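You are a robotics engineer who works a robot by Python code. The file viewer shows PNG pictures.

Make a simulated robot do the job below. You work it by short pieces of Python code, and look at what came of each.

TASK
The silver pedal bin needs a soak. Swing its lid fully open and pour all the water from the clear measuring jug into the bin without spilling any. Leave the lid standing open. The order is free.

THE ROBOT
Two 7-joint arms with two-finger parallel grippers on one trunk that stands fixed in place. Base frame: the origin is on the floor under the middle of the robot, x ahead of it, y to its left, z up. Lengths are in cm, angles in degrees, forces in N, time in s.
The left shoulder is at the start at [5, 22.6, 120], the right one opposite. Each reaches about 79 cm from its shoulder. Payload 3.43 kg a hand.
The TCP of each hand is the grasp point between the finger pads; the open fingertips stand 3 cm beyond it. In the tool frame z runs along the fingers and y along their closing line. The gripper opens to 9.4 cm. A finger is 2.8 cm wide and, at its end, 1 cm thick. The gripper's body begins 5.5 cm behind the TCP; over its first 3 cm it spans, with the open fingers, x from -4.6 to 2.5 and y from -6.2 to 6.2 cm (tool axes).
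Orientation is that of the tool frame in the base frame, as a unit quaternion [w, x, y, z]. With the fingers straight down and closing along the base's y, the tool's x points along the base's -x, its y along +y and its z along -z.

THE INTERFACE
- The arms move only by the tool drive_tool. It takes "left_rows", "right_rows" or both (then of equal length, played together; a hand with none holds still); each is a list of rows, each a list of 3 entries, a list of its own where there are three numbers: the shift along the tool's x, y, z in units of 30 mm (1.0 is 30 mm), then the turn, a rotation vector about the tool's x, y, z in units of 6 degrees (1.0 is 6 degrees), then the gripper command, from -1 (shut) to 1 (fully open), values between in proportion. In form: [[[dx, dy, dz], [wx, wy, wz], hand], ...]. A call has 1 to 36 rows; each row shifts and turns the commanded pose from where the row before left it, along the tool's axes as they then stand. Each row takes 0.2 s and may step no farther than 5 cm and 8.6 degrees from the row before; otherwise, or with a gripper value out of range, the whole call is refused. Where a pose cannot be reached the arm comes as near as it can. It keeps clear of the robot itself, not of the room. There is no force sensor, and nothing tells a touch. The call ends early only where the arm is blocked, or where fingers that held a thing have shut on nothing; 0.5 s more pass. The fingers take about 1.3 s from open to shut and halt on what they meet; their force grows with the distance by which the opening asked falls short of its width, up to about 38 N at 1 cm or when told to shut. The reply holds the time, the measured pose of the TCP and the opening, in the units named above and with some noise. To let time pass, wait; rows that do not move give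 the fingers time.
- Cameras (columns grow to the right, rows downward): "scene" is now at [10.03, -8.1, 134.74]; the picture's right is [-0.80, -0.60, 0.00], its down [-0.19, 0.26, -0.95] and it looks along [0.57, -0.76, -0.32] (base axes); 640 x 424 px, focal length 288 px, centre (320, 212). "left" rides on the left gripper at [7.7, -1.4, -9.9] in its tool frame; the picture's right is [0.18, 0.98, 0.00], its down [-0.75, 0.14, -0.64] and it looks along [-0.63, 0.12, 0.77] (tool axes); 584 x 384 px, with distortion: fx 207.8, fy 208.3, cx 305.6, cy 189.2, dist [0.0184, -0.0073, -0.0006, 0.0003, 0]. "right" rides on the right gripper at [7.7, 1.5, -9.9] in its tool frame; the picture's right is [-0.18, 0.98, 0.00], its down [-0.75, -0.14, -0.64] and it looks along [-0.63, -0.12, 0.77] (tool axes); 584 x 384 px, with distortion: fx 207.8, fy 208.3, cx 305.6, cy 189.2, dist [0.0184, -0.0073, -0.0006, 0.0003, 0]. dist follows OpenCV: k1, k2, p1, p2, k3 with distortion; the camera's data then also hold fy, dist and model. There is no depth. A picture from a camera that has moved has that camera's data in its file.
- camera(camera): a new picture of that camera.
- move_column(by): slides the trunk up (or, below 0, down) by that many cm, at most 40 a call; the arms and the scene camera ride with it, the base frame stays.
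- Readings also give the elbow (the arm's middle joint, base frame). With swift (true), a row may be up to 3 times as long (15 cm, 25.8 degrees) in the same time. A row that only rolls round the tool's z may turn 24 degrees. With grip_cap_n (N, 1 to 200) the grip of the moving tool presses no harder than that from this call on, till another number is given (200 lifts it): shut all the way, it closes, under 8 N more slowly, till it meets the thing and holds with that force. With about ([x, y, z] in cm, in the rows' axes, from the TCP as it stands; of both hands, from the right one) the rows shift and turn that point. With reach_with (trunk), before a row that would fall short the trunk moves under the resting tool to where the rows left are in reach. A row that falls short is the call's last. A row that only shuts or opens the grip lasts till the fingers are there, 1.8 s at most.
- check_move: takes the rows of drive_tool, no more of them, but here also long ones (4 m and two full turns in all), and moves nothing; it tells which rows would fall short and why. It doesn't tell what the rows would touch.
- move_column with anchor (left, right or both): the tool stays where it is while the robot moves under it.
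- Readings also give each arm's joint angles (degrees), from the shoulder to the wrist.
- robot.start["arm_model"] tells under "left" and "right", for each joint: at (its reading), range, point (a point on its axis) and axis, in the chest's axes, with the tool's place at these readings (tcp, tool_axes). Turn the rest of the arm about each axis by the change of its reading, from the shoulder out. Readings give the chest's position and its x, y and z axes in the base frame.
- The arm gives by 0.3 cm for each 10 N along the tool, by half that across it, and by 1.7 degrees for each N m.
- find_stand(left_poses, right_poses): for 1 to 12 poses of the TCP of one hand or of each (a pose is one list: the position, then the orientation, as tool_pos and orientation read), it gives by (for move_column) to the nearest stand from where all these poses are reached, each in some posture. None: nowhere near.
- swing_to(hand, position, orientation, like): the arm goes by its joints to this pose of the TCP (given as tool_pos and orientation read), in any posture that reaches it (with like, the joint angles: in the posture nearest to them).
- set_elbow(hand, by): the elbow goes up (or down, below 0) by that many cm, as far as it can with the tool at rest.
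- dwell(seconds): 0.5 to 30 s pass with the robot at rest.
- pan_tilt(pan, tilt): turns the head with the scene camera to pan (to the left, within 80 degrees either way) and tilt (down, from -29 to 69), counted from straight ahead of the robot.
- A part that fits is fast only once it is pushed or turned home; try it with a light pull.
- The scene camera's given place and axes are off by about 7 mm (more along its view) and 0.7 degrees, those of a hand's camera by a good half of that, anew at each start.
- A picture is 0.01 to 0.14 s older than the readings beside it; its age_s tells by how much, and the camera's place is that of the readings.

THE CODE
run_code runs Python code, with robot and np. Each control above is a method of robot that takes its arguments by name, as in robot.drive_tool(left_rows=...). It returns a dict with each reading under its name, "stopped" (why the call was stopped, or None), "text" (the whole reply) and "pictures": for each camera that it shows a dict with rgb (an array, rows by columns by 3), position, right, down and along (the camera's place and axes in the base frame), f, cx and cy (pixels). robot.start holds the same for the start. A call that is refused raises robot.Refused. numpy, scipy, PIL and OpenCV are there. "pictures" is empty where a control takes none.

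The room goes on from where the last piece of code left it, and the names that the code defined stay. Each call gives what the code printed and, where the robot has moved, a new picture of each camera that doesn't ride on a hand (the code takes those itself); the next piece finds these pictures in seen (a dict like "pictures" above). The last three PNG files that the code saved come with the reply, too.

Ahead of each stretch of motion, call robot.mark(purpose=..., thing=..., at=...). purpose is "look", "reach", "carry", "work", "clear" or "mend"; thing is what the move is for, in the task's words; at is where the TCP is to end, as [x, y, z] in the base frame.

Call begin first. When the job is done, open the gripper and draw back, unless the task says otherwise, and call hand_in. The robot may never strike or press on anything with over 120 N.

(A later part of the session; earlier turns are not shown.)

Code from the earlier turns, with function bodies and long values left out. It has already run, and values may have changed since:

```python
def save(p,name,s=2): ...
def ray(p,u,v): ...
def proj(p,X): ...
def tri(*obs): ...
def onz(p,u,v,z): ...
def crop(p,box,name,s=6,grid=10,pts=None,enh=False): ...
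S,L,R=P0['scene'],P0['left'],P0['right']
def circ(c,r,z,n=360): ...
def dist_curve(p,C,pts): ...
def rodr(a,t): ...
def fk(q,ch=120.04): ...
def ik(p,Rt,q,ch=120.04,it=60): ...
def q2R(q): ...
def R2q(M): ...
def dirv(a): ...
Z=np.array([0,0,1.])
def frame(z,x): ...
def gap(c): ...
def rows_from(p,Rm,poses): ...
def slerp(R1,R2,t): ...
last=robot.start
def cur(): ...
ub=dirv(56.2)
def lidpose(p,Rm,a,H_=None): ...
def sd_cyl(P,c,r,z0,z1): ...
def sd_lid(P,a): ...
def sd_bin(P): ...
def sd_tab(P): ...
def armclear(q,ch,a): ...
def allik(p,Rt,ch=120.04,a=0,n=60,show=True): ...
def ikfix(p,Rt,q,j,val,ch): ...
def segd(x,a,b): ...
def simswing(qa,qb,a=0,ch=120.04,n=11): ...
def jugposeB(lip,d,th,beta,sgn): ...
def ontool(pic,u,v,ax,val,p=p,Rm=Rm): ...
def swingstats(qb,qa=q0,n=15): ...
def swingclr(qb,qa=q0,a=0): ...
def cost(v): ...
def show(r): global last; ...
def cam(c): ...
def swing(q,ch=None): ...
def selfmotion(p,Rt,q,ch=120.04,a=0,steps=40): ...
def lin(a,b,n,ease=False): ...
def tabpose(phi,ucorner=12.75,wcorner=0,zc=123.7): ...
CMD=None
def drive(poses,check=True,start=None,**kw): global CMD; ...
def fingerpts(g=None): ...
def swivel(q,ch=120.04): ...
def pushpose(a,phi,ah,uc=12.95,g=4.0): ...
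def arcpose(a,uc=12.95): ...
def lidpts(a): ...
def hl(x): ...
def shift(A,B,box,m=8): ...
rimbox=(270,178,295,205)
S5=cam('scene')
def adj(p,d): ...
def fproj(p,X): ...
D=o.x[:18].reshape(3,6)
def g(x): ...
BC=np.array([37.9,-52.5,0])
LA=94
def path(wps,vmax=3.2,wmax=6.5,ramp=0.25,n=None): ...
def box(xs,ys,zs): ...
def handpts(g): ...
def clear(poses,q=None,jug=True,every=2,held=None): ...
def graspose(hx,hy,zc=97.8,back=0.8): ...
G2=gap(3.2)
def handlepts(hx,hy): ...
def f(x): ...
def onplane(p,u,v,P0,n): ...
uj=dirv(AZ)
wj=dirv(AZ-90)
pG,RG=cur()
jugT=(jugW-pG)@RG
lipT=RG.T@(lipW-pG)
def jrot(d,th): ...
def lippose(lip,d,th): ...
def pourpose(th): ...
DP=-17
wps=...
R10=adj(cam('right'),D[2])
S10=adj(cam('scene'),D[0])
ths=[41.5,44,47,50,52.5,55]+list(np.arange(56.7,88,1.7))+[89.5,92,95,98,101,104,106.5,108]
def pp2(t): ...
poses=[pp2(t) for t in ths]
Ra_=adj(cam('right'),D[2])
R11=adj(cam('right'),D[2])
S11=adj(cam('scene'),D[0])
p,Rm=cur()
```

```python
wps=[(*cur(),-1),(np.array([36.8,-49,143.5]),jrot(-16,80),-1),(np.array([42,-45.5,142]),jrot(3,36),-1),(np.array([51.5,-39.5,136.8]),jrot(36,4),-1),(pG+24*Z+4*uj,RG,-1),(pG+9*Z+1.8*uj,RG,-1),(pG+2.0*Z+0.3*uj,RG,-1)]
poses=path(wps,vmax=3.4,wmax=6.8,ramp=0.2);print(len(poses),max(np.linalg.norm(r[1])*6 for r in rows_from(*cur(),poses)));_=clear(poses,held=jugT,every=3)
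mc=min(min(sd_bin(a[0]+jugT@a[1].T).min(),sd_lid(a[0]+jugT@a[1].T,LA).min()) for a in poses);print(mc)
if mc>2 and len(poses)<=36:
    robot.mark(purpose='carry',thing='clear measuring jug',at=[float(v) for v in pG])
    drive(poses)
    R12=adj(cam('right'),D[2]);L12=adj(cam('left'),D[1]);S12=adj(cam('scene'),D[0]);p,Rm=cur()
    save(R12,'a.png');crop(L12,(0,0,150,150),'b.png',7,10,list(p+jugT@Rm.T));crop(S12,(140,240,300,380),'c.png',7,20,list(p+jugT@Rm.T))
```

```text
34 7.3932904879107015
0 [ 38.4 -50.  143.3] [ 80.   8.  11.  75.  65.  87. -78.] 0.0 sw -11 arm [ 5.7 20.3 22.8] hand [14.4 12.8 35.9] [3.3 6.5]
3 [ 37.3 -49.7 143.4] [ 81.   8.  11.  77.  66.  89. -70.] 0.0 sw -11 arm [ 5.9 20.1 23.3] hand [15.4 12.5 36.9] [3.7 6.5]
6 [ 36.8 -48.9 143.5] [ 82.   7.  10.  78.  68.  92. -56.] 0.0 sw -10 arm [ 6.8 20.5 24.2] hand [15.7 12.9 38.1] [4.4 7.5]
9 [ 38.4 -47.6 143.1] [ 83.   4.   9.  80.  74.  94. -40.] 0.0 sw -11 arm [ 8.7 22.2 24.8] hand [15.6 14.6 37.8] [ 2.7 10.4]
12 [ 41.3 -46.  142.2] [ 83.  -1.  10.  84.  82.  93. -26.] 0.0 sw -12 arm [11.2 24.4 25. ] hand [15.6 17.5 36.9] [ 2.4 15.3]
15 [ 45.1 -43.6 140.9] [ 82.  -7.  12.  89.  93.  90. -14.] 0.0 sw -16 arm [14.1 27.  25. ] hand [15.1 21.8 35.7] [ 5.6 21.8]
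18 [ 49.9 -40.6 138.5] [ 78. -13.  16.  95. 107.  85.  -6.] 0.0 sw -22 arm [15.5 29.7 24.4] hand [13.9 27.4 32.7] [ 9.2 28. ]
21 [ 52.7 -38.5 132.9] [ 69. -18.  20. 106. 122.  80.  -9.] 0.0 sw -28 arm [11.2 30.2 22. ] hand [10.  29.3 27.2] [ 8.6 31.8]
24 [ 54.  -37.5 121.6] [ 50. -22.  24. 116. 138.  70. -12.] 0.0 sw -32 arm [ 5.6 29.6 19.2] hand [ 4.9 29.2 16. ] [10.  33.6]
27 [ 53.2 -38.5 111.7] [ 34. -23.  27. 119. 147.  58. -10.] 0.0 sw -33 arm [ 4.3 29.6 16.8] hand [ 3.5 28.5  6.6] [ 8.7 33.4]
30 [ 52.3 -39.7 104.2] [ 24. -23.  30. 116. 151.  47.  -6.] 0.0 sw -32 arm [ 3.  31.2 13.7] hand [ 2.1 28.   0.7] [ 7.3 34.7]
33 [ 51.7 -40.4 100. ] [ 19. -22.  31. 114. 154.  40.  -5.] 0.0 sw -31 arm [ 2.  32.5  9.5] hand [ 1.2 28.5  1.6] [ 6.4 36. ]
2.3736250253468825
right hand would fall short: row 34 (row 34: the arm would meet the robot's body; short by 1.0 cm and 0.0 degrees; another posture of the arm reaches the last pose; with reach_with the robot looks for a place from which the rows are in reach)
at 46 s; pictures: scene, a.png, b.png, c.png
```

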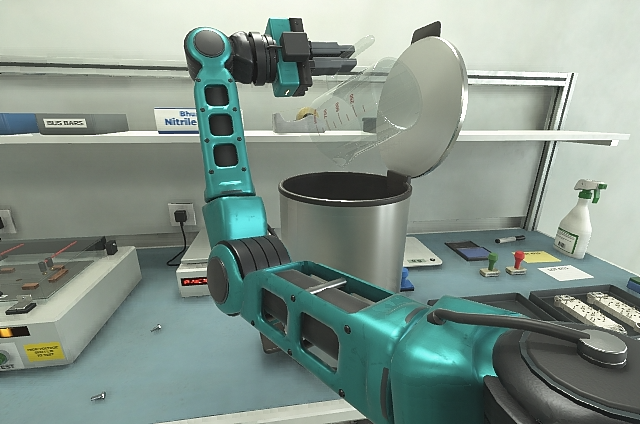

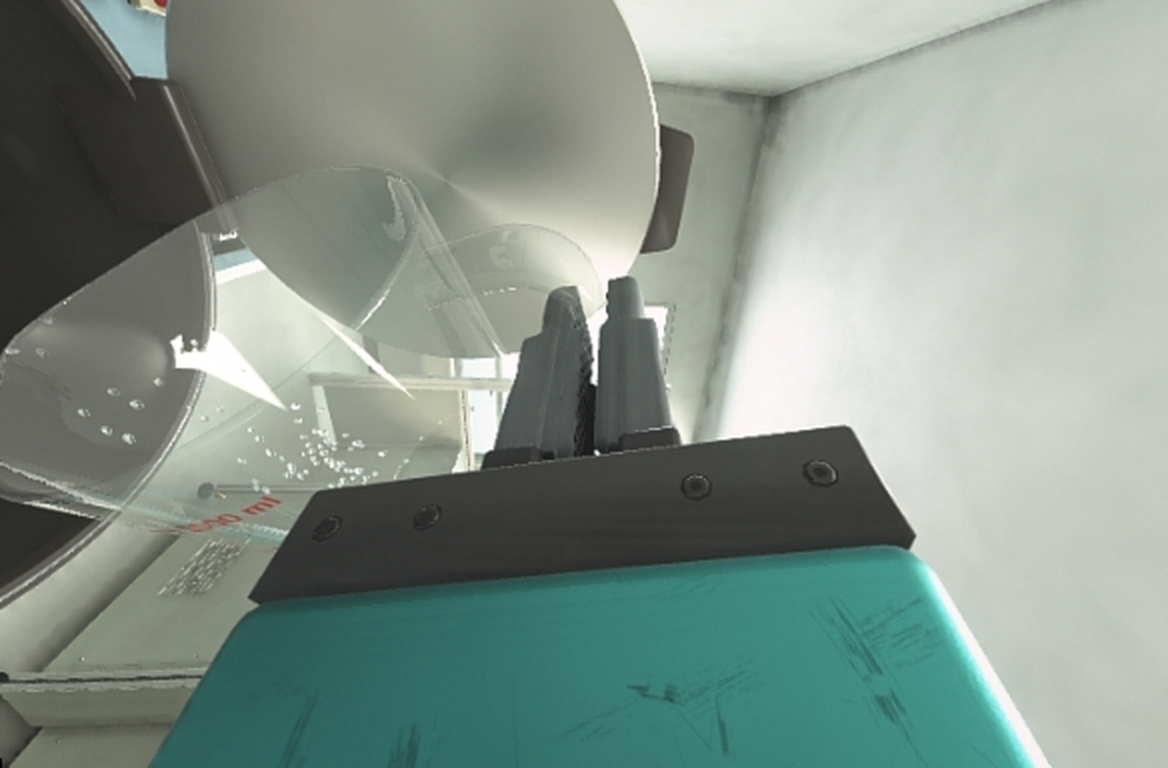

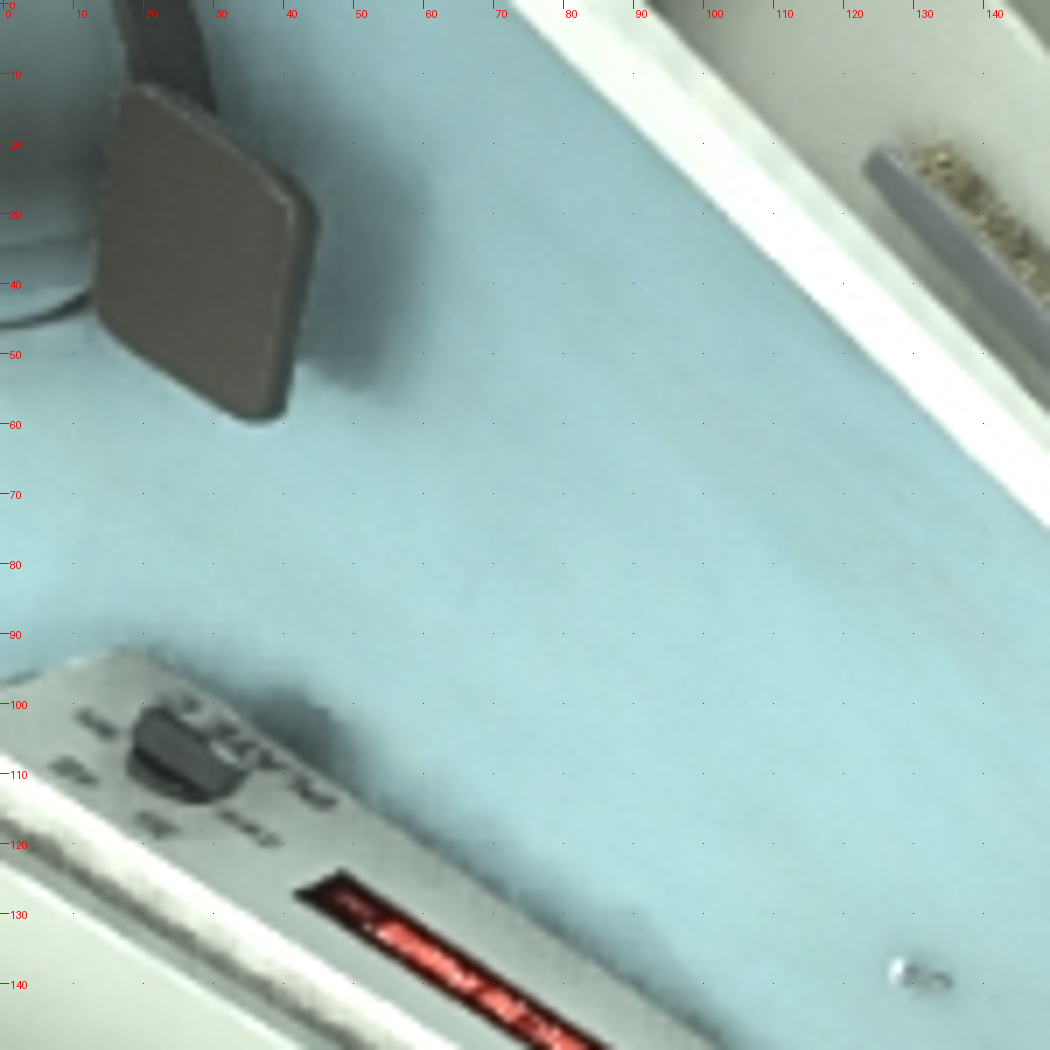

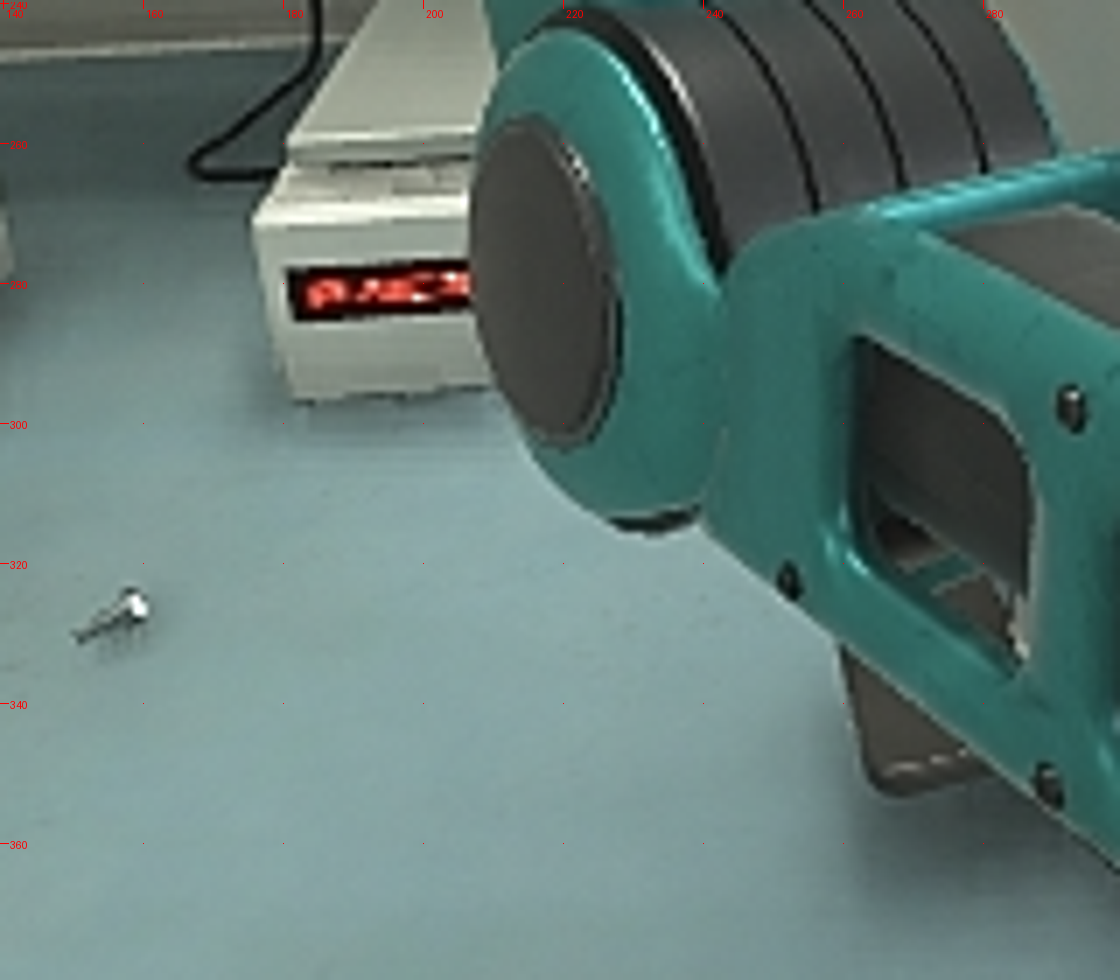

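```python
pS=pG+0.8*uj+0.5*wj
def tail(): return [(pS,RG,-1),(pS-7*RG[:,2],RG,-1),(pS-9.5*RG[:,2]+1*uj+12*Z,RG,-1)]
c0=(*cur(),-1)
dn=[(pS+24*Z+3*uj,RG,-1),(pS+9*Z+1.2*uj,RG,-1),(pS+2.0*Z+0.2*uj,RG,-1)]
cands={'A':[c0,(np.array([36.8,-49,143.7]),jrot(-16,80),-1),(np.array([42,-45.5,142.3]),jrot(3,36),-1),(np.array([51.5,-39.5,136.8]),jrot(36,4),-1)]+dn,
'B':[c0,(np.array([36,-49.5,143.7]),jrot(-12,80),-1),(np.array([41,-46,142.5]),jrot(17,38),-1),(np.array([50.5,-40,136.5]),jrot(46,5),-1)]+dn,
'C':[c0,(np.array([35,-50,143.7]),jrot(-8,82),-1),(np.array([40,-47,143]),jrot(25,45),-1),(np.array([50,-40,136.5]),jrot(52,8),-1)]+dn}
for k,w in cands.items():
    ps_=path(w,ramp=0.2,n=33);print(k,robot.check_move(right_rows=rows_from(*cur(),ps_+tail()))['text']);_=clear(ps_,held=jugT,every=4)
```

```text
A right hand would fall short: row 34, 35, 36 (row 34: the arm would meet the robot's body; short by 2.2 cm and 0.0 degrees; another posture of the arm reaches the last pose; with reach_with the robot looks for a place from which the rows are in reach)
0 [ 38.3 -50.  143.3] [ 80.   8.  11.  75.  65.  87. -78.] 0.0 sw -11 arm [ 5.7 20.3 22.8] hand [14.4 12.8 36. ] [3.3 6.5]
4 [ 37.  -49.4 143.6] [ 82.   8.  10.  77.  66.  91. -65.] 0.0 sw -10 arm [ 6.2 20.1 23.7] hand [15.9 12.5 37.6] [4.3 6.8]
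8 [ 37.8 -48.  143.5] [ 84.   5.   9.  79.  72.  94. -44.] 0.0 sw -10 arm [ 8.2 21.7 24.9] hand [15.8 14.1 38.1] [3.2 9.5]
12 [ 41.7 -45.7 142.4] [ 83.  -1.  10.  84.  84.  93. -24.] 0.0 sw -13 arm [11.7 24.8 25.3] hand [15.8 18.  37.1] [ 2.8 16.2]
16 [ 47.7 -41.8 140. ] [ 80. -10.  14.  92. 100.  88.  -9.] 0.0 sw -19 arm [15.5 28.7 25. ] hand [14.8 24.9 34.4] [ 7.3 25.2]
20 [ 52.6 -38.9 133.9] [ 71. -17.  20. 104. 121.  80.  -9.] 0.0 sw -28 arm [11.8 30.2 22.4] hand [10.5 29.2 28.1] [ 8.6 31.4]
24 [ 54.2 -38.1 119. ] [ 46. -22.  25. 117. 142.  67. -12.] 0.0 sw -33 arm [ 5.1 29.2 18.7] hand [ 4.4 28.7 13.4] [ 9.8 33.3]
28 [ 53.1 -39.4 106.6] [ 28. -23.  29. 116. 149.  50.  -7.] 0.0 sw -33 arm [ 3.5 30.7 15.3] hand [ 2.8 28.2  2.1] [ 8.1 34.3]
32 [ 52.5 -40.2 100. ] [ 20. -22.  32. 112. 153.  39.  -4.] 0.0 sw -32 arm [ 2.6 33.   9.5] hand [ 1.8 29.1  0.9] [ 7.2 36.6]
B right hand would fall short: row 34, 35, 36 (row 34: the arm would meet the robot's body; short by 2.2 cm and 0.0 degrees; another posture of the arm reaches the last pose; with reach_with the robot looks for a place from which the rows are in reach)
0 [ 38.3 -50.1 143.3] [ 80.   8.  11.  76.  65.  87. -78.] 0.0 sw -11 arm [ 5.7 20.2 22.7] hand [14.5 12.7 36. ] [3.3 6.4]
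4 [ 36.4 -49.8 143.6] [ 81.   7.  11.  81.  68.  88. -68.] 0.0 sw -11 arm [ 6.3 19.5 23.3] hand [15.9 11.8 37.8] [4.3 5.8]
8 [ 36.8 -48.7 143.5] [ 82.   3.  11.  87.  77.  88. -51.] 0.0 sw -13 arm [ 8.7 20.3 24.1] hand [15.9 12.8 38.8] [3.3 8. ]
12 [ 40.3 -46.4 142.7] [ 82.  -5.  14.  95.  91.  86. -40.] 0.0 sw -18 arm [12.5 22.5 25.1] hand [15.8 16.6 37.9] [ 2.8 14.8]
16 [ 46.1 -42.7 140.2] [ 82. -14.  21. 102. 109.  84. -29.] 0.0 sw -29 arm [15.7 25.5 26.3] hand [14.5 23.6 35.3] [ 6.6 23.2]
20 [ 51.8 -39.3 133.7] [ 73. -22.  27. 109. 126.  78. -21.] 0.0 sw -38 arm [10.8 28.4 24.4] hand [ 9.5 27.6 28.2] [ 7.9 30.7]
24 [ 54.2 -38.1 119.2] [ 47. -23.  26. 116. 140.  66. -13.] 0.0 sw -34 arm [ 5.2 29.3 19.3] hand [ 4.5 28.8 13.6] [ 9.8 33.3]
28 [ 53.1 -39.4 106.6] [ 28. -23.  29. 116. 149.  50.  -7.] 0.0 sw -33 arm [ 3.5 30.7 15.3] hand [ 2.8 28.2  2.1] [ 8.1 34.3]
32 [ 52.5 -40.2 100. ] [ 20. -22.  32. 112. 153.  39.  -4.] 0.0 sw -32 arm [ 2.6 33.   9.5] hand [ 1.8 29.1  0.9] [ 7.2 36.6]
C right hand would fall short: row 34, 35, 36 (row 34: the arm would meet the robot's body; short by 2.2 cm and 0.0 degrees; another posture of the arm reaches the last pose; with reach_with the robot looks for a place from which the rows are in reach)
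0 [ 38.2 -50.1 143.3] [ 79.   8.  12.  76.  65.  87. -79.] 0.0 sw -11 arm [ 5.8 20.1 22.7] hand [14.4 12.6 36. ] [3.3 6.3]
4 [ 35.5 -50.  143.6] [ 80.   6.  12.  85.  71.  85. -72.] 0.0 sw -13 arm [ 6.5 18.7 22.7] hand [16.  11.1 38.1] [4.2 4.7]
8 [ 36.  -49.4 143.6] [ 81.   2.  14.  94.  82.  83. -61.] 0.0 sw -16 arm [ 9.1 18.9 23.7] hand [15.8 11.7 39.6] [3.6 6.4]
12 [ 39.7 -47.2 143.1] [ 83.  -7.  18. 102.  99.  82. -55.] 0.0 sw -25 arm [13.1 20.6 25.9] hand [15.9 15.7 38.8] [ 2.8 13.4]
16 [ 45.6 -42.9 140.4] [ 85. -17.  26. 107. 115.  83. -43.] 0.0 sw -37 arm [15.6 23.9 28.1] hand [14.3 22.3 35.9] [ 6.3 22.3]
20 [ 51.5 -39.2 133.6] [ 74. -23.  30. 111. 130.  79. -28.] 0.0 sw -41 arm [10.4 27.7 25.1] hand [ 9. 27. 28.] [ 7.5 30.4]
24 [ 54.2 -38.1 119.2] [ 47. -23.  26. 116. 139.  66. -12.] 0.0 sw -34 arm [ 5.2 29.4 19.3] hand [ 4.5 28.8 13.6] [ 9.8 33.3]
28 [ 53.1 -39.4 106.6] [ 28. -23.  29. 116. 149.  50.  -7.] 0.0 sw -33 arm [ 3.5 30.7 15.3] hand [ 2.8 28.2  2.1] [ 8.1 34.3]
32 [ 52.5 -40.2 100. ] [ 20. -22.  32. 112. 153.  39.  -4.] 0.0 sw -32 arm [ 2.6 33.   9.5] hand [ 1.8 29.1  0.9] [ 7.2 36.6]
at 46 s; pictures: scene
```

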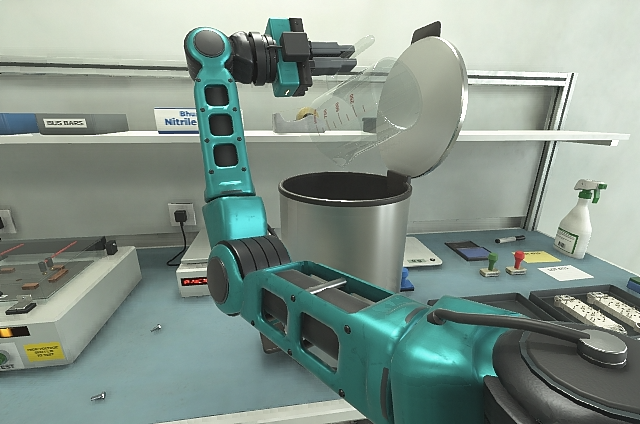

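```python
cands={'D':[c0,(np.array([36.8,-49,143.7]),jrot(-19,80),-1),(np.array([42,-46,142]),jrot(-10,30),-1),(np.array([52,-41.5,137]),jrot(15,0),-1),(pS+23*Z+3.5*uj+1*wj,jrot(42,0),-1)]+dn[1:],
'E':[c0,(np.array([36.8,-49,143.7]),jrot(-19,80),-1),(np.array([44,-47,142]),jrot(-8,30),-1),(np.array([55,-44,136.5]),jrot(25,0),-1),(pS+22*Z+3*uj+4*wj,jrot(50,0),-1),(pS+9*Z+1.2*uj+1.5*wj,RG,-1)]+dn[2:],
'F':[c0,(np.array([36.8,-49,143.7]),jrot(-19,80),-1),(np.array([43,-45,141.5]),jrot(-15,30),-1),(np.array([53,-39,135]),jrot(0,0),-1),(pS+21*Z+4*uj+1*wj,jrot(28,0),-1),(pS+9*Z+1.5*uj,jrot(47,0),-1)]+dn[2:]}
for k,w in cands.items():
    ps_=path(w,ramp=0.2,n=33);print(k,robot.check_move(right_rows=rows_from(*cur(),ps_+tail()))['text']);_=clear(ps_,held=jugT,every=4)
```

```text
D right hand would fall short: row 34, 35, 36 (row 34: the arm would meet the robot's body; short by 2.2 cm and 0.0 degrees; another posture of the arm reaches the last pose; with reach_with the robot looks for a place from which the rows are in reach)
0 [ 38.4 -50.  143.3] [ 80.   8.  11.  75.  65.  87. -78.] 0.0 sw -11 arm [ 5.7 20.3 22.8] hand [14.4 12.8 36. ] [3.3 6.6]
4 [ 37.  -49.4 143.6] [ 82.   8.  10.  75.  65.  92. -65.] 0.0 sw -10 arm [ 5.9 20.2 23.9] hand [15.9 12.6 37.5] [4.3 7. ]
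8 [ 37.6 -48.2 143.5] [ 85.   7.   9.  73.  68.  98. -40.] 0.0 sw -9 arm [ 7.1 21.5 25.5] hand [15.8 14.  37.9] [3.2 9.5]
12 [ 41.1 -46.4 142.3] [ 86.   3.   8.  73.  76. 100. -13.] 0.0 sw -9 arm [ 9.5 24.5 26.1] hand [15.7 17.1 37.1] [ 2.9 14.7]
16 [ 47.8 -43.6 139.9] [83. -4. 10. 76. 90. 95. 12.] 0.0 sw -12 arm [13.  29.1 25.4] hand [14.6 23.2 34.1] [ 6.9 24.4]
20 [ 53.5 -40.2 133.2] [ 70. -11.  13.  92. 108.  83.  15.] 0.0 sw -17 arm [12.3 31.9 20.5] hand [10.3 29.3 27.5] [ 8.4 30.9]
24 [ 55.2 -38.2 118.7] [ 44. -15.  16. 110. 132.  70.   5.] 0.0 sw -22 arm [ 6.6 30.9 16.2] hand [ 5.7 30.  13. ] [10.4 33.7]
28 [ 53.1 -39.4 106.5] [ 23. -13.  21. 116. 149.  55.   4.] 0.0 sw -20 arm [ 3.5 30.7 13.6] hand [ 2.7 28.2  2. ] [ 8.1 34.4]
32 [ 52.5 -40.2 100. ] [ 15. -14.  23. 112. 150.  44.   9.] 0.0 sw -20 arm [ 2.6 33.   9.5] hand [ 1.8 29.1  0.9] [ 7.2 36.6]
E right hand would fall short: row 34, 35, 36 (row 34: the arm would meet the robot's body; short by 2.2 cm and 0.0 degrees; another posture of the arm reaches the last pose; with reach_with the robot looks for a place from which the rows are in reach)
0 [ 38.3 -50.  143.3] [ 80.   8.  11.  75.  65.  87. -78.] 0.0 sw -11 arm [ 5.7 20.3 22.8] hand [14.4 12.8 36. ] [3.3 6.6]
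4 [ 37.  -49.4 143.7] [ 82.   8.  10.  75.  65.  92. -64.] 0.0 sw -10 arm [ 5.9 20.2 23.9] hand [15.9 12.6 37.6] [4.3 7.1]
8 [ 38.2 -48.3 143.4] [ 85.   7.   9.  72.  69.  98. -38.] 0.0 sw -9 arm [ 7.2 21.7 25.8] hand [15.8 14.1 37.8] [3.1 9.7]
12 [ 43.2 -47.2 142.2] [87.  3.  9. 69. 79. 99. -8.] 0.0 sw -10 arm [ 9.5 24.9 26.8] hand [15.6 17.6 36.8] [ 3.  15.5]
16 [ 50.5 -45.5 139.8] [84. -3. 13. 73. 95. 90. 12.] 0.0 sw -15 arm [12.2 28.5 26. ] hand [14.7 23.2 34. ] [ 7.9 24.2]
20 [ 55.9 -43.1 133.8] [ 73.  -9.  20.  90. 117.  77.   7.] 0.0 sw -24 arm [11.4 29.8 21.3] hand [10.2 28.4 28. ] [ 9.2 30.1]
24 [ 57.4 -40.4 118.9] [ 48. -14.  24. 107. 141.  66.  -4.] 0.0 sw -27 arm [ 5.1 29.4 16.1] hand [ 4.8 28.9 13.1] [11.1 33.4]
28 [ 54.2 -40.3 106.5] [ 27. -18.  27. 113. 149.  51.  -2.] 0.0 sw -28 arm [ 3.2 30.5 14. ] hand [ 2.8 28.1  2. ] [ 8.5 34.4]
32 [ 52.5 -40.2 100. ] [ 18. -19.  28. 112. 152.  41.   1.] 0.0 sw -28 arm [ 2.6 33.   9.5] hand [ 1.8 29.1  0.9] [ 7.2 36.6]
F every row is in reach
0 [ 38.4 -50.  143.3] [ 80.   8.  11.  75.  65.  87. -78.] 0.0 sw -11 arm [ 5.7 20.3 22.8] hand [14.4 12.8 36. ] [3.3 6.6]
4 [ 37.1 -49.5 143.6] [ 82.   8.  10.  75.  65.  91. -65.] 0.0 sw -10 arm [ 5.9 20.1 23.8] hand [16.  12.6 37.4] [4.2 6.9]
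8 [ 37.5 -48.1 143.5] [ 85.   7.   8.  73.  67.  98. -42.] 0.0 sw -9 arm [ 7.  21.5 25.5] hand [15.8 14.  37.9] [3.3 9.4]
12 [ 41.3 -46.  142.2] [ 87.   4.   7.  68.  73. 103. -13.] 0.0 sw -8 arm [ 9.2 25.2 26.6] hand [15.5 17.7 36.6] [ 2.4 14.7]
16 [ 48.3 -41.7 139. ] [ 85.  -3.   7.  64.  82. 104.  20.] 0.0 sw -8 arm [13.1 30.4 26.5] hand [13.8 24.8 33. ] [ 5.9 24.9]
20 [ 54.2 -38.4 131.2] [71. -9.  7. 77. 94. 93. 34.] 0.0 sw -10 arm [13.8 32.6 20.7] hand [ 9.5 30.4 25.3] [ 9.2 32.5]
24 [ 55.6 -37.8 117.5] [ 45. -12.   9. 101. 115.  75.  25.] 0.0 sw -15 arm [ 9.1 33.4 15.2] hand [ 7.6 32.  11.8] [10.7 34.1]
28 [ 53.2 -39.3 106.1] [ 21.  -8.  14. 114. 141.  59.  18.] 0.0 sw -13 arm [ 4.3 31.6 12.4] hand [ 3.4 28.9  1.7] [ 8.2 34.6]
32 [ 52.5 -40.2 100. ] [ 12.  -5.  16. 112. 148.  49.  20.] 0.0 sw -9 arm [ 2.6 33.   9.5] hand [ 1.8 29.1  0.9] [ 7.2 36.6]
at 46 s; pictures: scene
```

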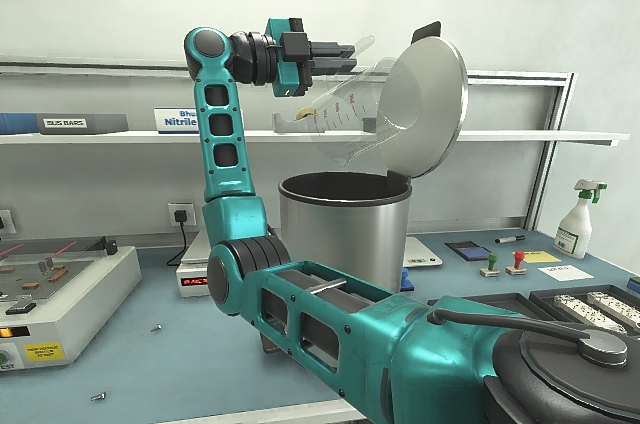

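```python
w=cands['F'];w[2]=(np.array([43,-45,142.]),)+w[2][1:]
ps_=path(w,ramp=0.2,n=36);print(max(np.linalg.norm(r[1])*6 for r in rows_from(*cur(),ps_)))
p,Rm=cur()
def camat(pp,RR):
    c=dict(R12);Q=RR@Rm.T;c['position']=pp+Q@(R12['position']-p)
    for k in ('right','down','along'):c[k]=Q@R12[k]
    return c
fl=np.concatenate([circ(BC,r,90,16) for r in (3,6,8,10)])
for i in range(4,20):
    c=camat(*ps_[i][:2]);uv=fproj(c,fl);t=(123-90)/(c['position'][2]-90);X=fl+(c['position']-fl)*t
    ok=(np.linalg.norm(X[:,:2]-BC[:2],axis=1)<11.3)&(uv[:,0]>0)&(uv[:,1]<384)&((uv[:,1]<235)|(uv[:,0]<158-(uv[:,1]-246)*0.6))&((fl-c['position'])@c['along']>0)
    print(i,ps_[i][0].round(1),ok.mean().round(2))
```

```text
6.804240978035793
4 [ 37.2 -49.6 143.6] 0.38
5 [ 36.9 -49.4 143.7] 0.2
6 [ 36.8 -49.1 143.7] 0.05
7 [ 36.9 -48.8 143.7] 0.25
8 [ 37.1 -48.5 143.6] 0.56
9 [ 37.6 -48.1 143.5] 0.88
10 [ 38.3 -47.6 143.3] 0.78
11 [ 39.2 -47.2 143.1] 0.42
12 [ 40.1 -46.7 142.9] 0.09
13 [ 41.2 -46.1 142.6] 0.0
14 [ 42.2 -45.5 142.3] 0.0
15 [ 43.3 -44.8 141.9] 0.0
16 [ 45.  -43.7 141.2] 0.03
17 [ 47.1 -42.4 140.1] 0.12
18 [ 49.3 -41.1 138.7] 0.22
19 [ 51.3 -39.9 137.2] 0.14
at 46 s; pictures: none, as the robot has not moved
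```

```python
t=robot.check_move(right_rows=rows_from(*cur(),ps_[1:7:2]+ps_[6:]+tail()))['text'];print(t)
if 'every row' in t:
    robot.mark(purpose='carry',thing='clear measuring jug',at=[float(v) for v in pS])
    drive(ps_[:10],check=False)
    R13=cam('right')
    drive(ps_[10:])
    R14=adj(cam('right'),D[2]);L14=adj(cam('left'),D[1]);p,Rm=cur()
    save(R13,'a.png');save(R14,'b.png');crop(L14,(0,0,150,150),'c.png',7,10,list(p+jugT@Rm.T))
```

```text
every row is in reach
stopped None t 48.8 pos [37.77, -48.05, 143.55] gap 0.95 q [ 85.5   6.5   9.2  71.9  66.6  97.6 -40.4] elb [35.17, -26.29, 119.65] ch 120.06
err [0.13 0.02 0.04] 0.29
stopped None t 54.5 pos [52.51, -40.17, 100.15] gap 0.95 q [ 12.   -2.8  14.7 111.8 147.8  50.5  22.6] elb [13.4, -21.81, 90.9] ch 120.04
err [-0.02  0.01  0.12] 0.28
at 55 s; pictures: scene, a.png, b.png, c.png
```

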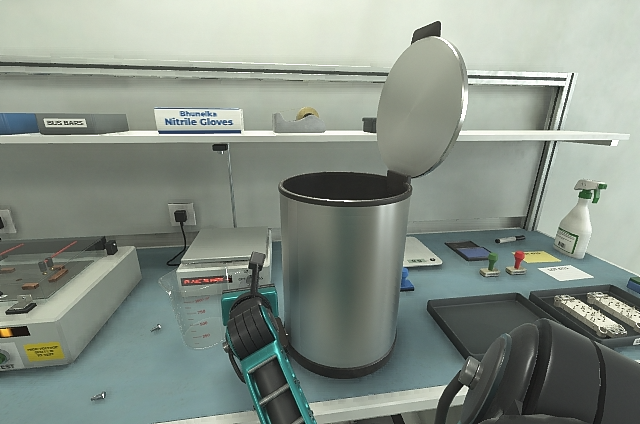

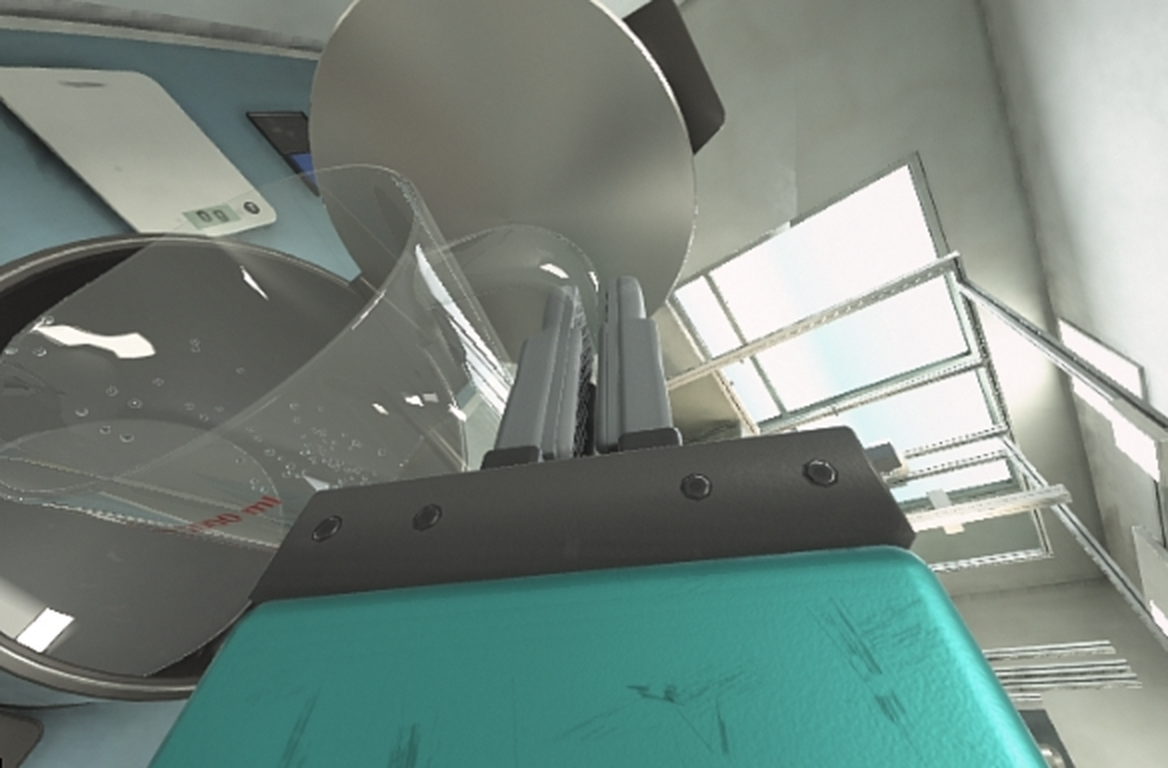

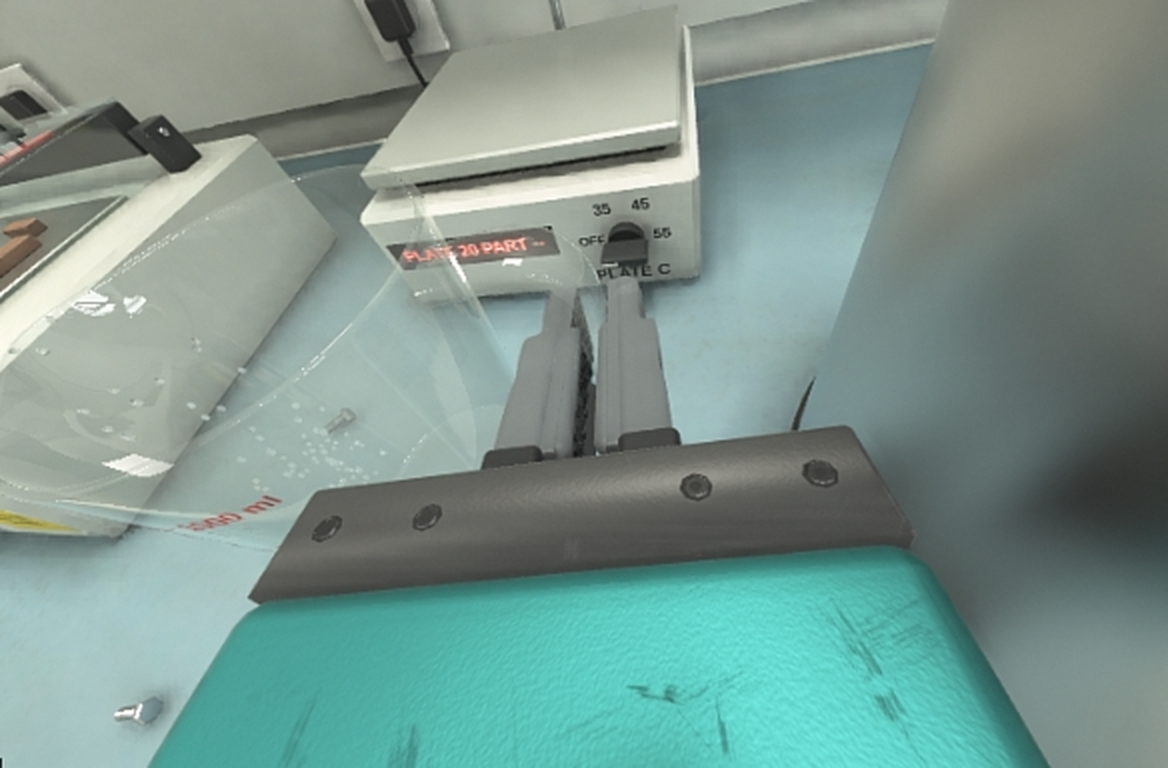

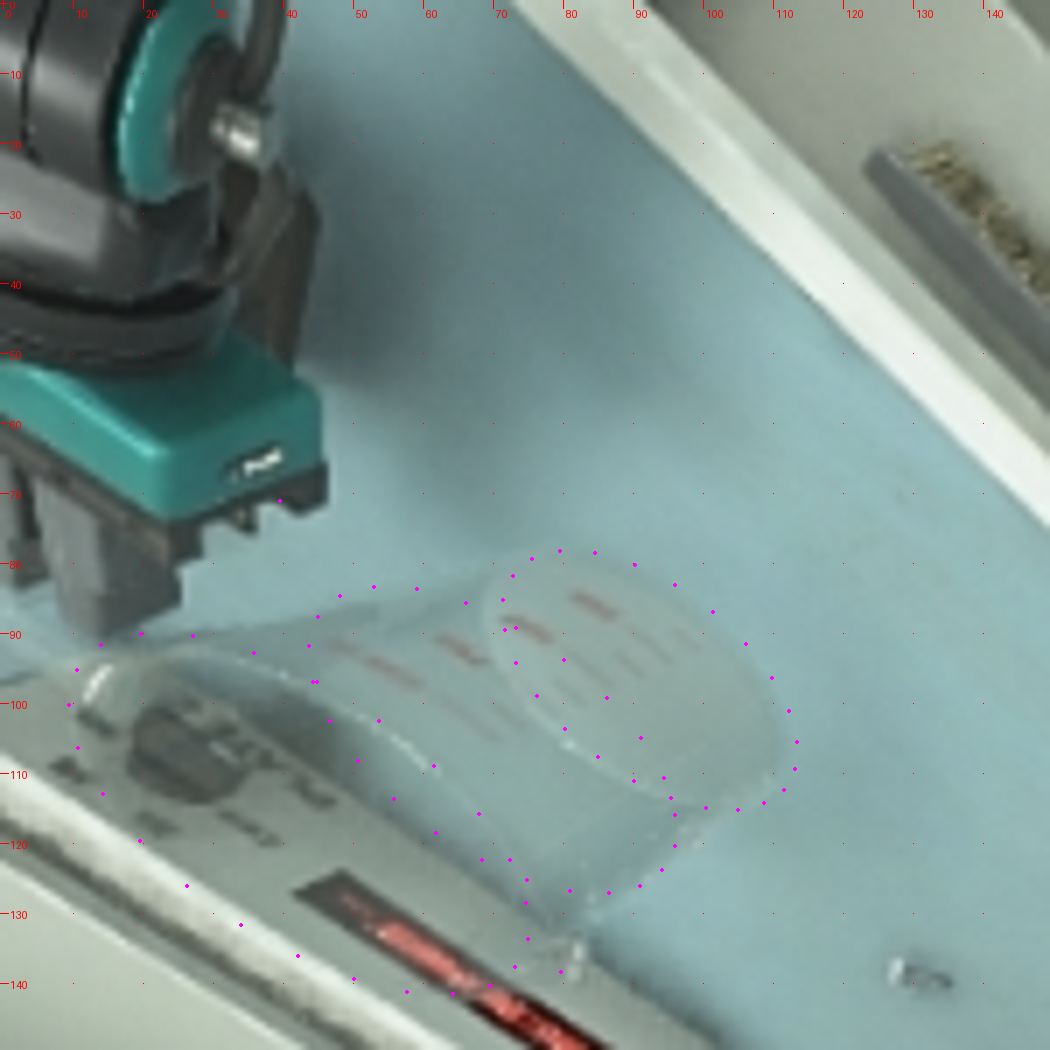

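```python
robot.mark(purpose='carry',thing='clear measuring jug',at=[float(v) for v in pS])
r=drive([(pS+h*Z+0.1*max(h,0)*uj,RG,-1) for h in (1.5,0.9,0.45,0.1,-0.15)])
if r is not None and r['stopped'] is None and cur()[0][2]<pS[2]+0.3:
    robot.mark(purpose='clear',thing='clear measuring jug',at=[float(v) for v in pS])
    show(robot.drive_tool(right_rows=[[[0,0,0],[0,0,0],G2]]))
R15=adj(cam('right'),D[2]);save(R15,'a.png')
p,Rm=cur()
wps=[(p,Rm,G2),(p-6.5*RG[:,2],RG,G2),(p-10.5*RG[:,2]+1.5*uj+6*Z,RG,gap(4.5)),(p-11*RG[:,2]+5*uj+15*Z,RG,1)]
poses=path(wps,vmax=2.6);_=clear(poses);print(robot.check_move(right_rows=rows_from(*cur(),poses))['text'])
```

```text
stopped None t 55.8 pos [52.34, -40.5, 98.0] gap 0.95 q [ 10.   -3.5  15.7 109.8 147.1  46.5  25.1] elb [12.4, -21.2, 90.42] ch 120.05
err [-0.06 -0.16  0.12] 0.96
stopped None t 56.6 pos [52.43, -40.53, 97.82] gap 3.22 q [ 10.1  -3.5  15.4 109.5 146.6  46.7  24.8] elb [12.4, -21.2, 90.42] ch 120.04
0 [ 51.5 -39.9  97.9] [  8.  -4.  15. 112. 146.  47.  25.] 0.0 sw -7 arm [ 2.5 33.4  7.4] hand [ 1.5 29.7 -0.3] 
2 [ 48.4 -37.7  98.8] [  3.  -7.  13. 120. 145.  49.  23.] 0.0 sw -9 arm [ 3.8 33.4  8.3] hand [ 2.4 29.7  0.8] 
4 [ 46.2 -35.2 101.6] [  2. -11.   9. 128. 142.  55.  20.] 0.0 sw -12 arm [ 6.  33.4 11.1] hand [ 3.3 29.8  1.7] 
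6 [ 45.3 -33.2 106.5] [  6. -13.   5. 134. 140.  64.  15.] 0.0 sw -14 arm [ 8.  32.8 16.1] hand [ 4.4 29.9  3.4] 
8 [ 45.6 -31.4 111.1] [ 15. -15.   1. 135. 136.  72.  10.] 0.0 sw -15 arm [ 9.7 32.8 19.4] hand [ 4.9 30.9  6.9] 
10 [ 46.6 -30.4 114.6] [ 23. -16.  -0. 134. 133.  78.   6.] 0.0 sw -15 arm [10.9 33.2 19.4] hand [ 5.4 30.3 10.3] 
11 [ 47.  -30.1 115.6] [ 25. -17.  -0. 133. 133.  79.   6.] 0.0 sw -15 arm [11.1 33.4 19.4] hand [ 5.5 30.2 11.2] 
every row is in reach
at 57 s; pictures: scene, a.png
```

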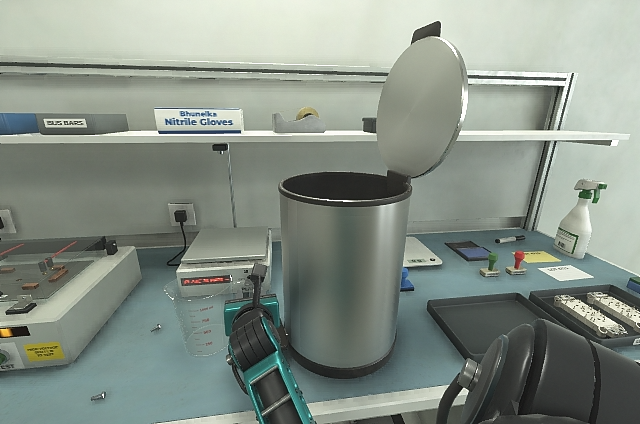

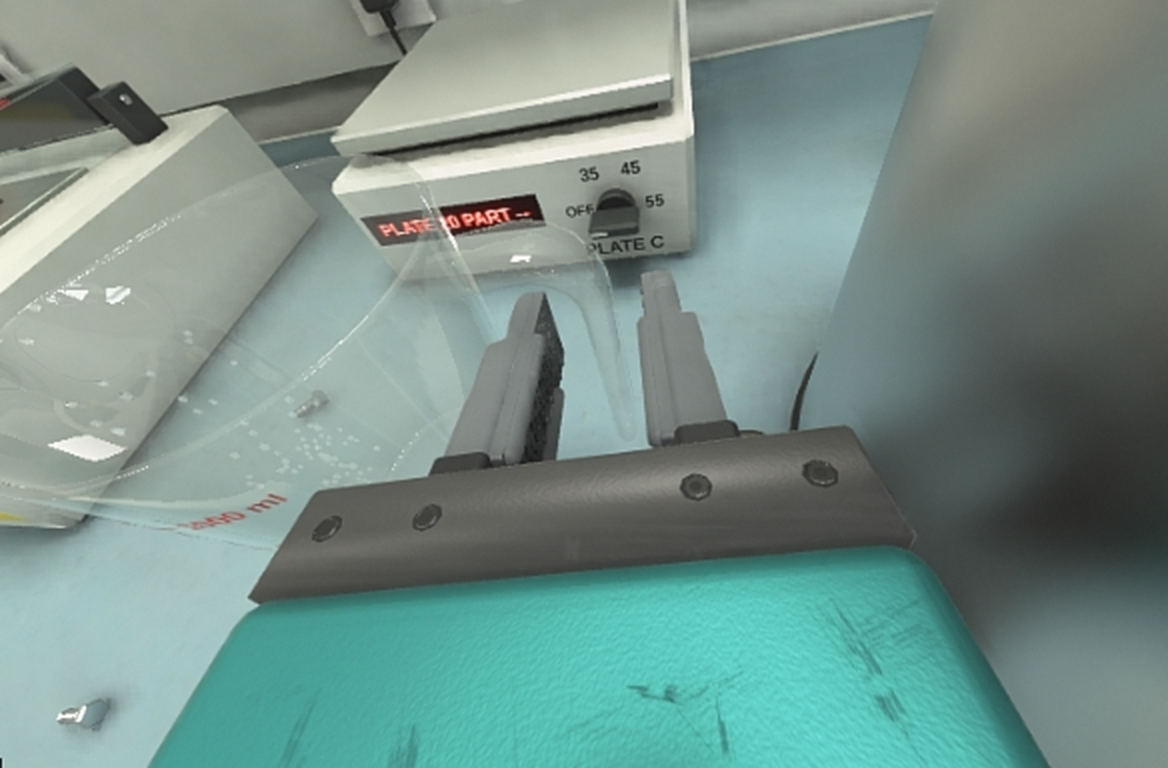

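```python
robot.mark(purpose='clear',thing='clear measuring jug',at=[float(v) for v in poses[-1][0]])
drive(poses)
R16=cam('right');S16=cam('scene');L16=cam('left');save(R16,'a.png');save(S16,'b.png');save(L16,'c.png')
print('lid',shift(S5,S16,(420,15,470,130)),'rim',shift(S5,S16,rimbox),'base',shift(S,S16,(350,345,398,382)))
```

```text
stopped None t 59.5 pos [47.06, -30.25, 115.61] gap 9.39 q [ 25.6  -6.3  -5.  133.1 136.4  86.9  13.1] elb [19.8, -18.94, 93.77] ch 120.07
err [ 0.05 -0.12  0.06] 0.49
lid (array([0.  , 0.25]), 0.99) rim (array([0.  , 0.25]), 0.99) base (array([0.375, 0.125]), 0.99)
at 59 s; pictures: scene, a.png, b.png, c.png
```

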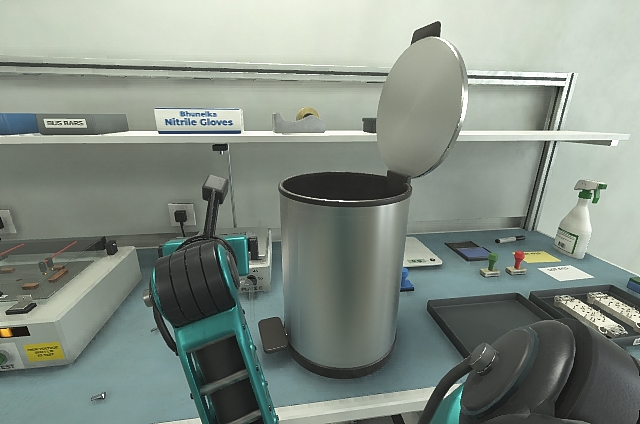

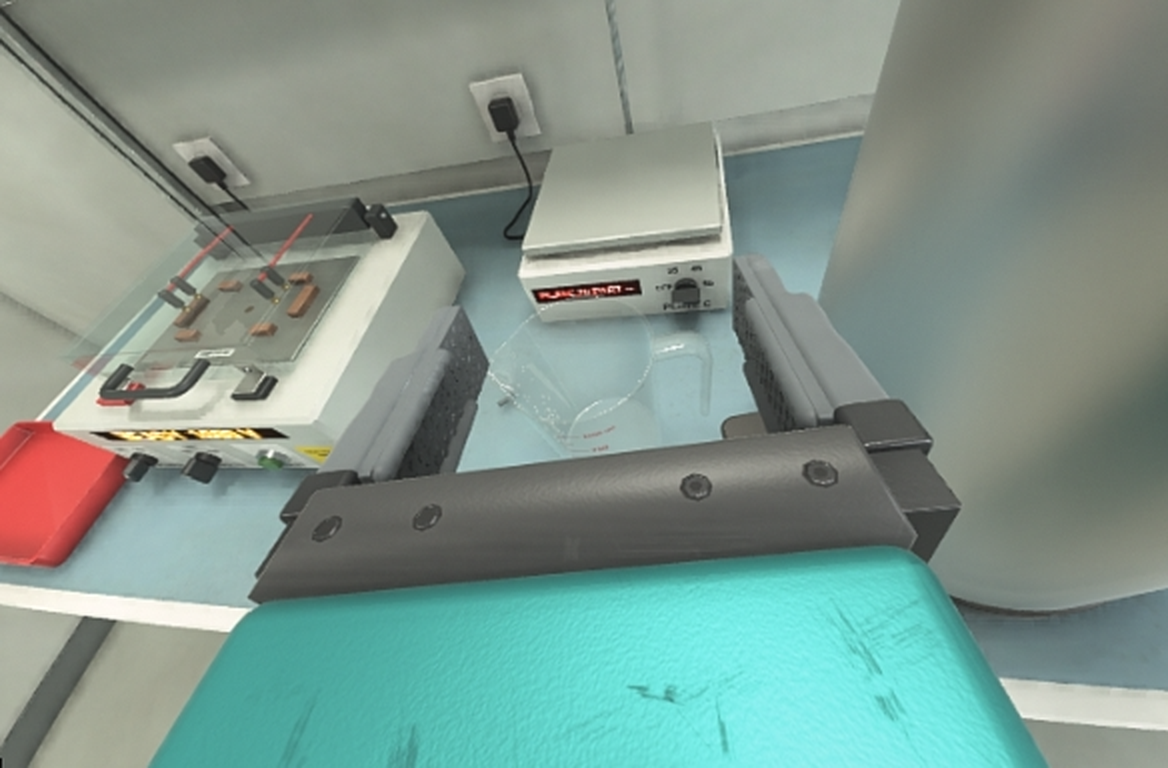

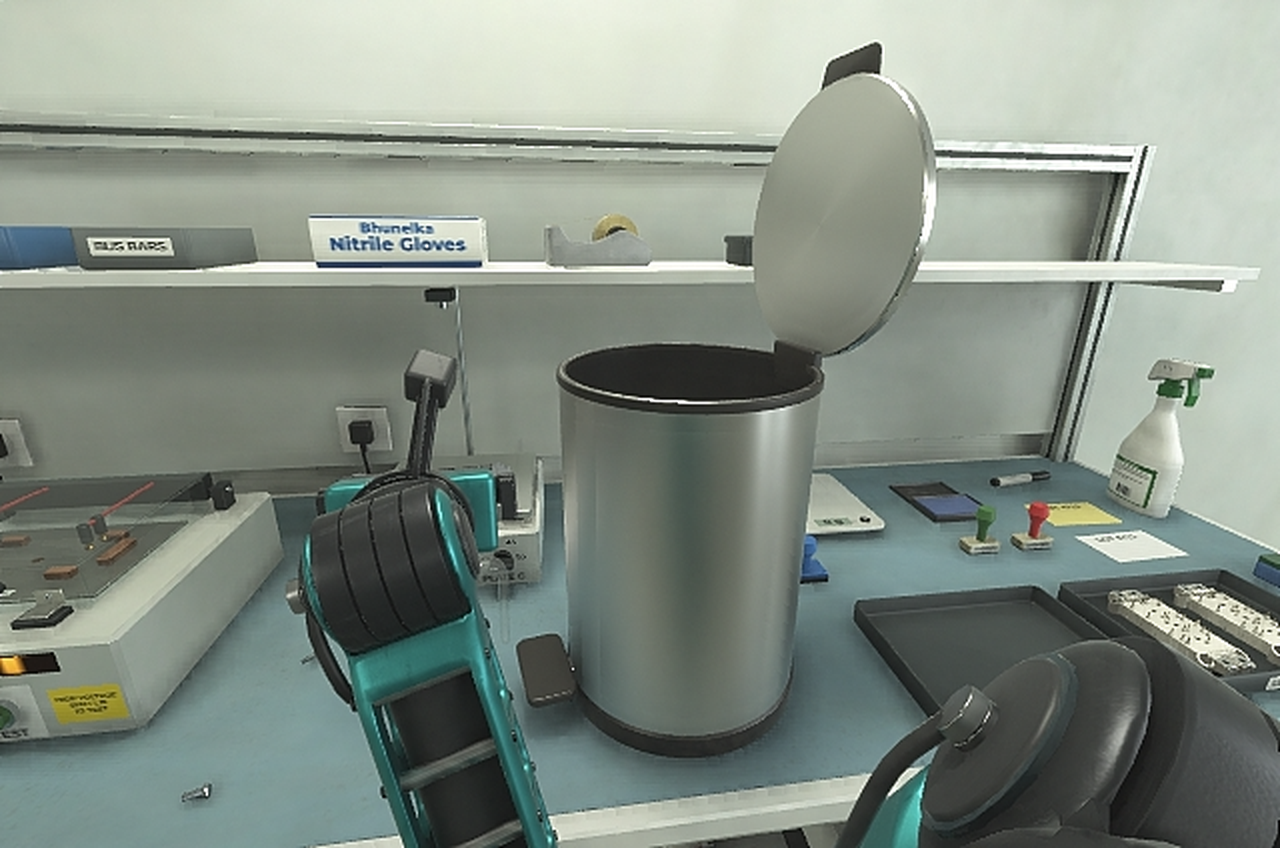

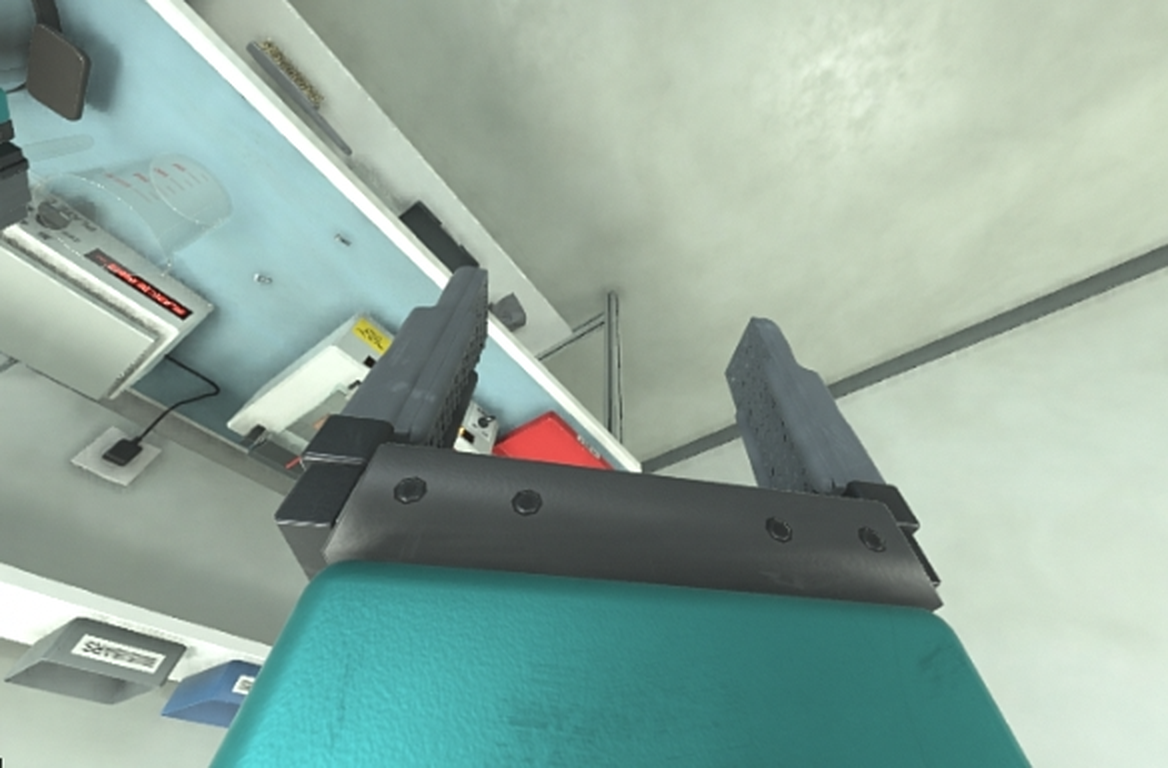

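Request:
hand_in()

```text
Handed in.
```

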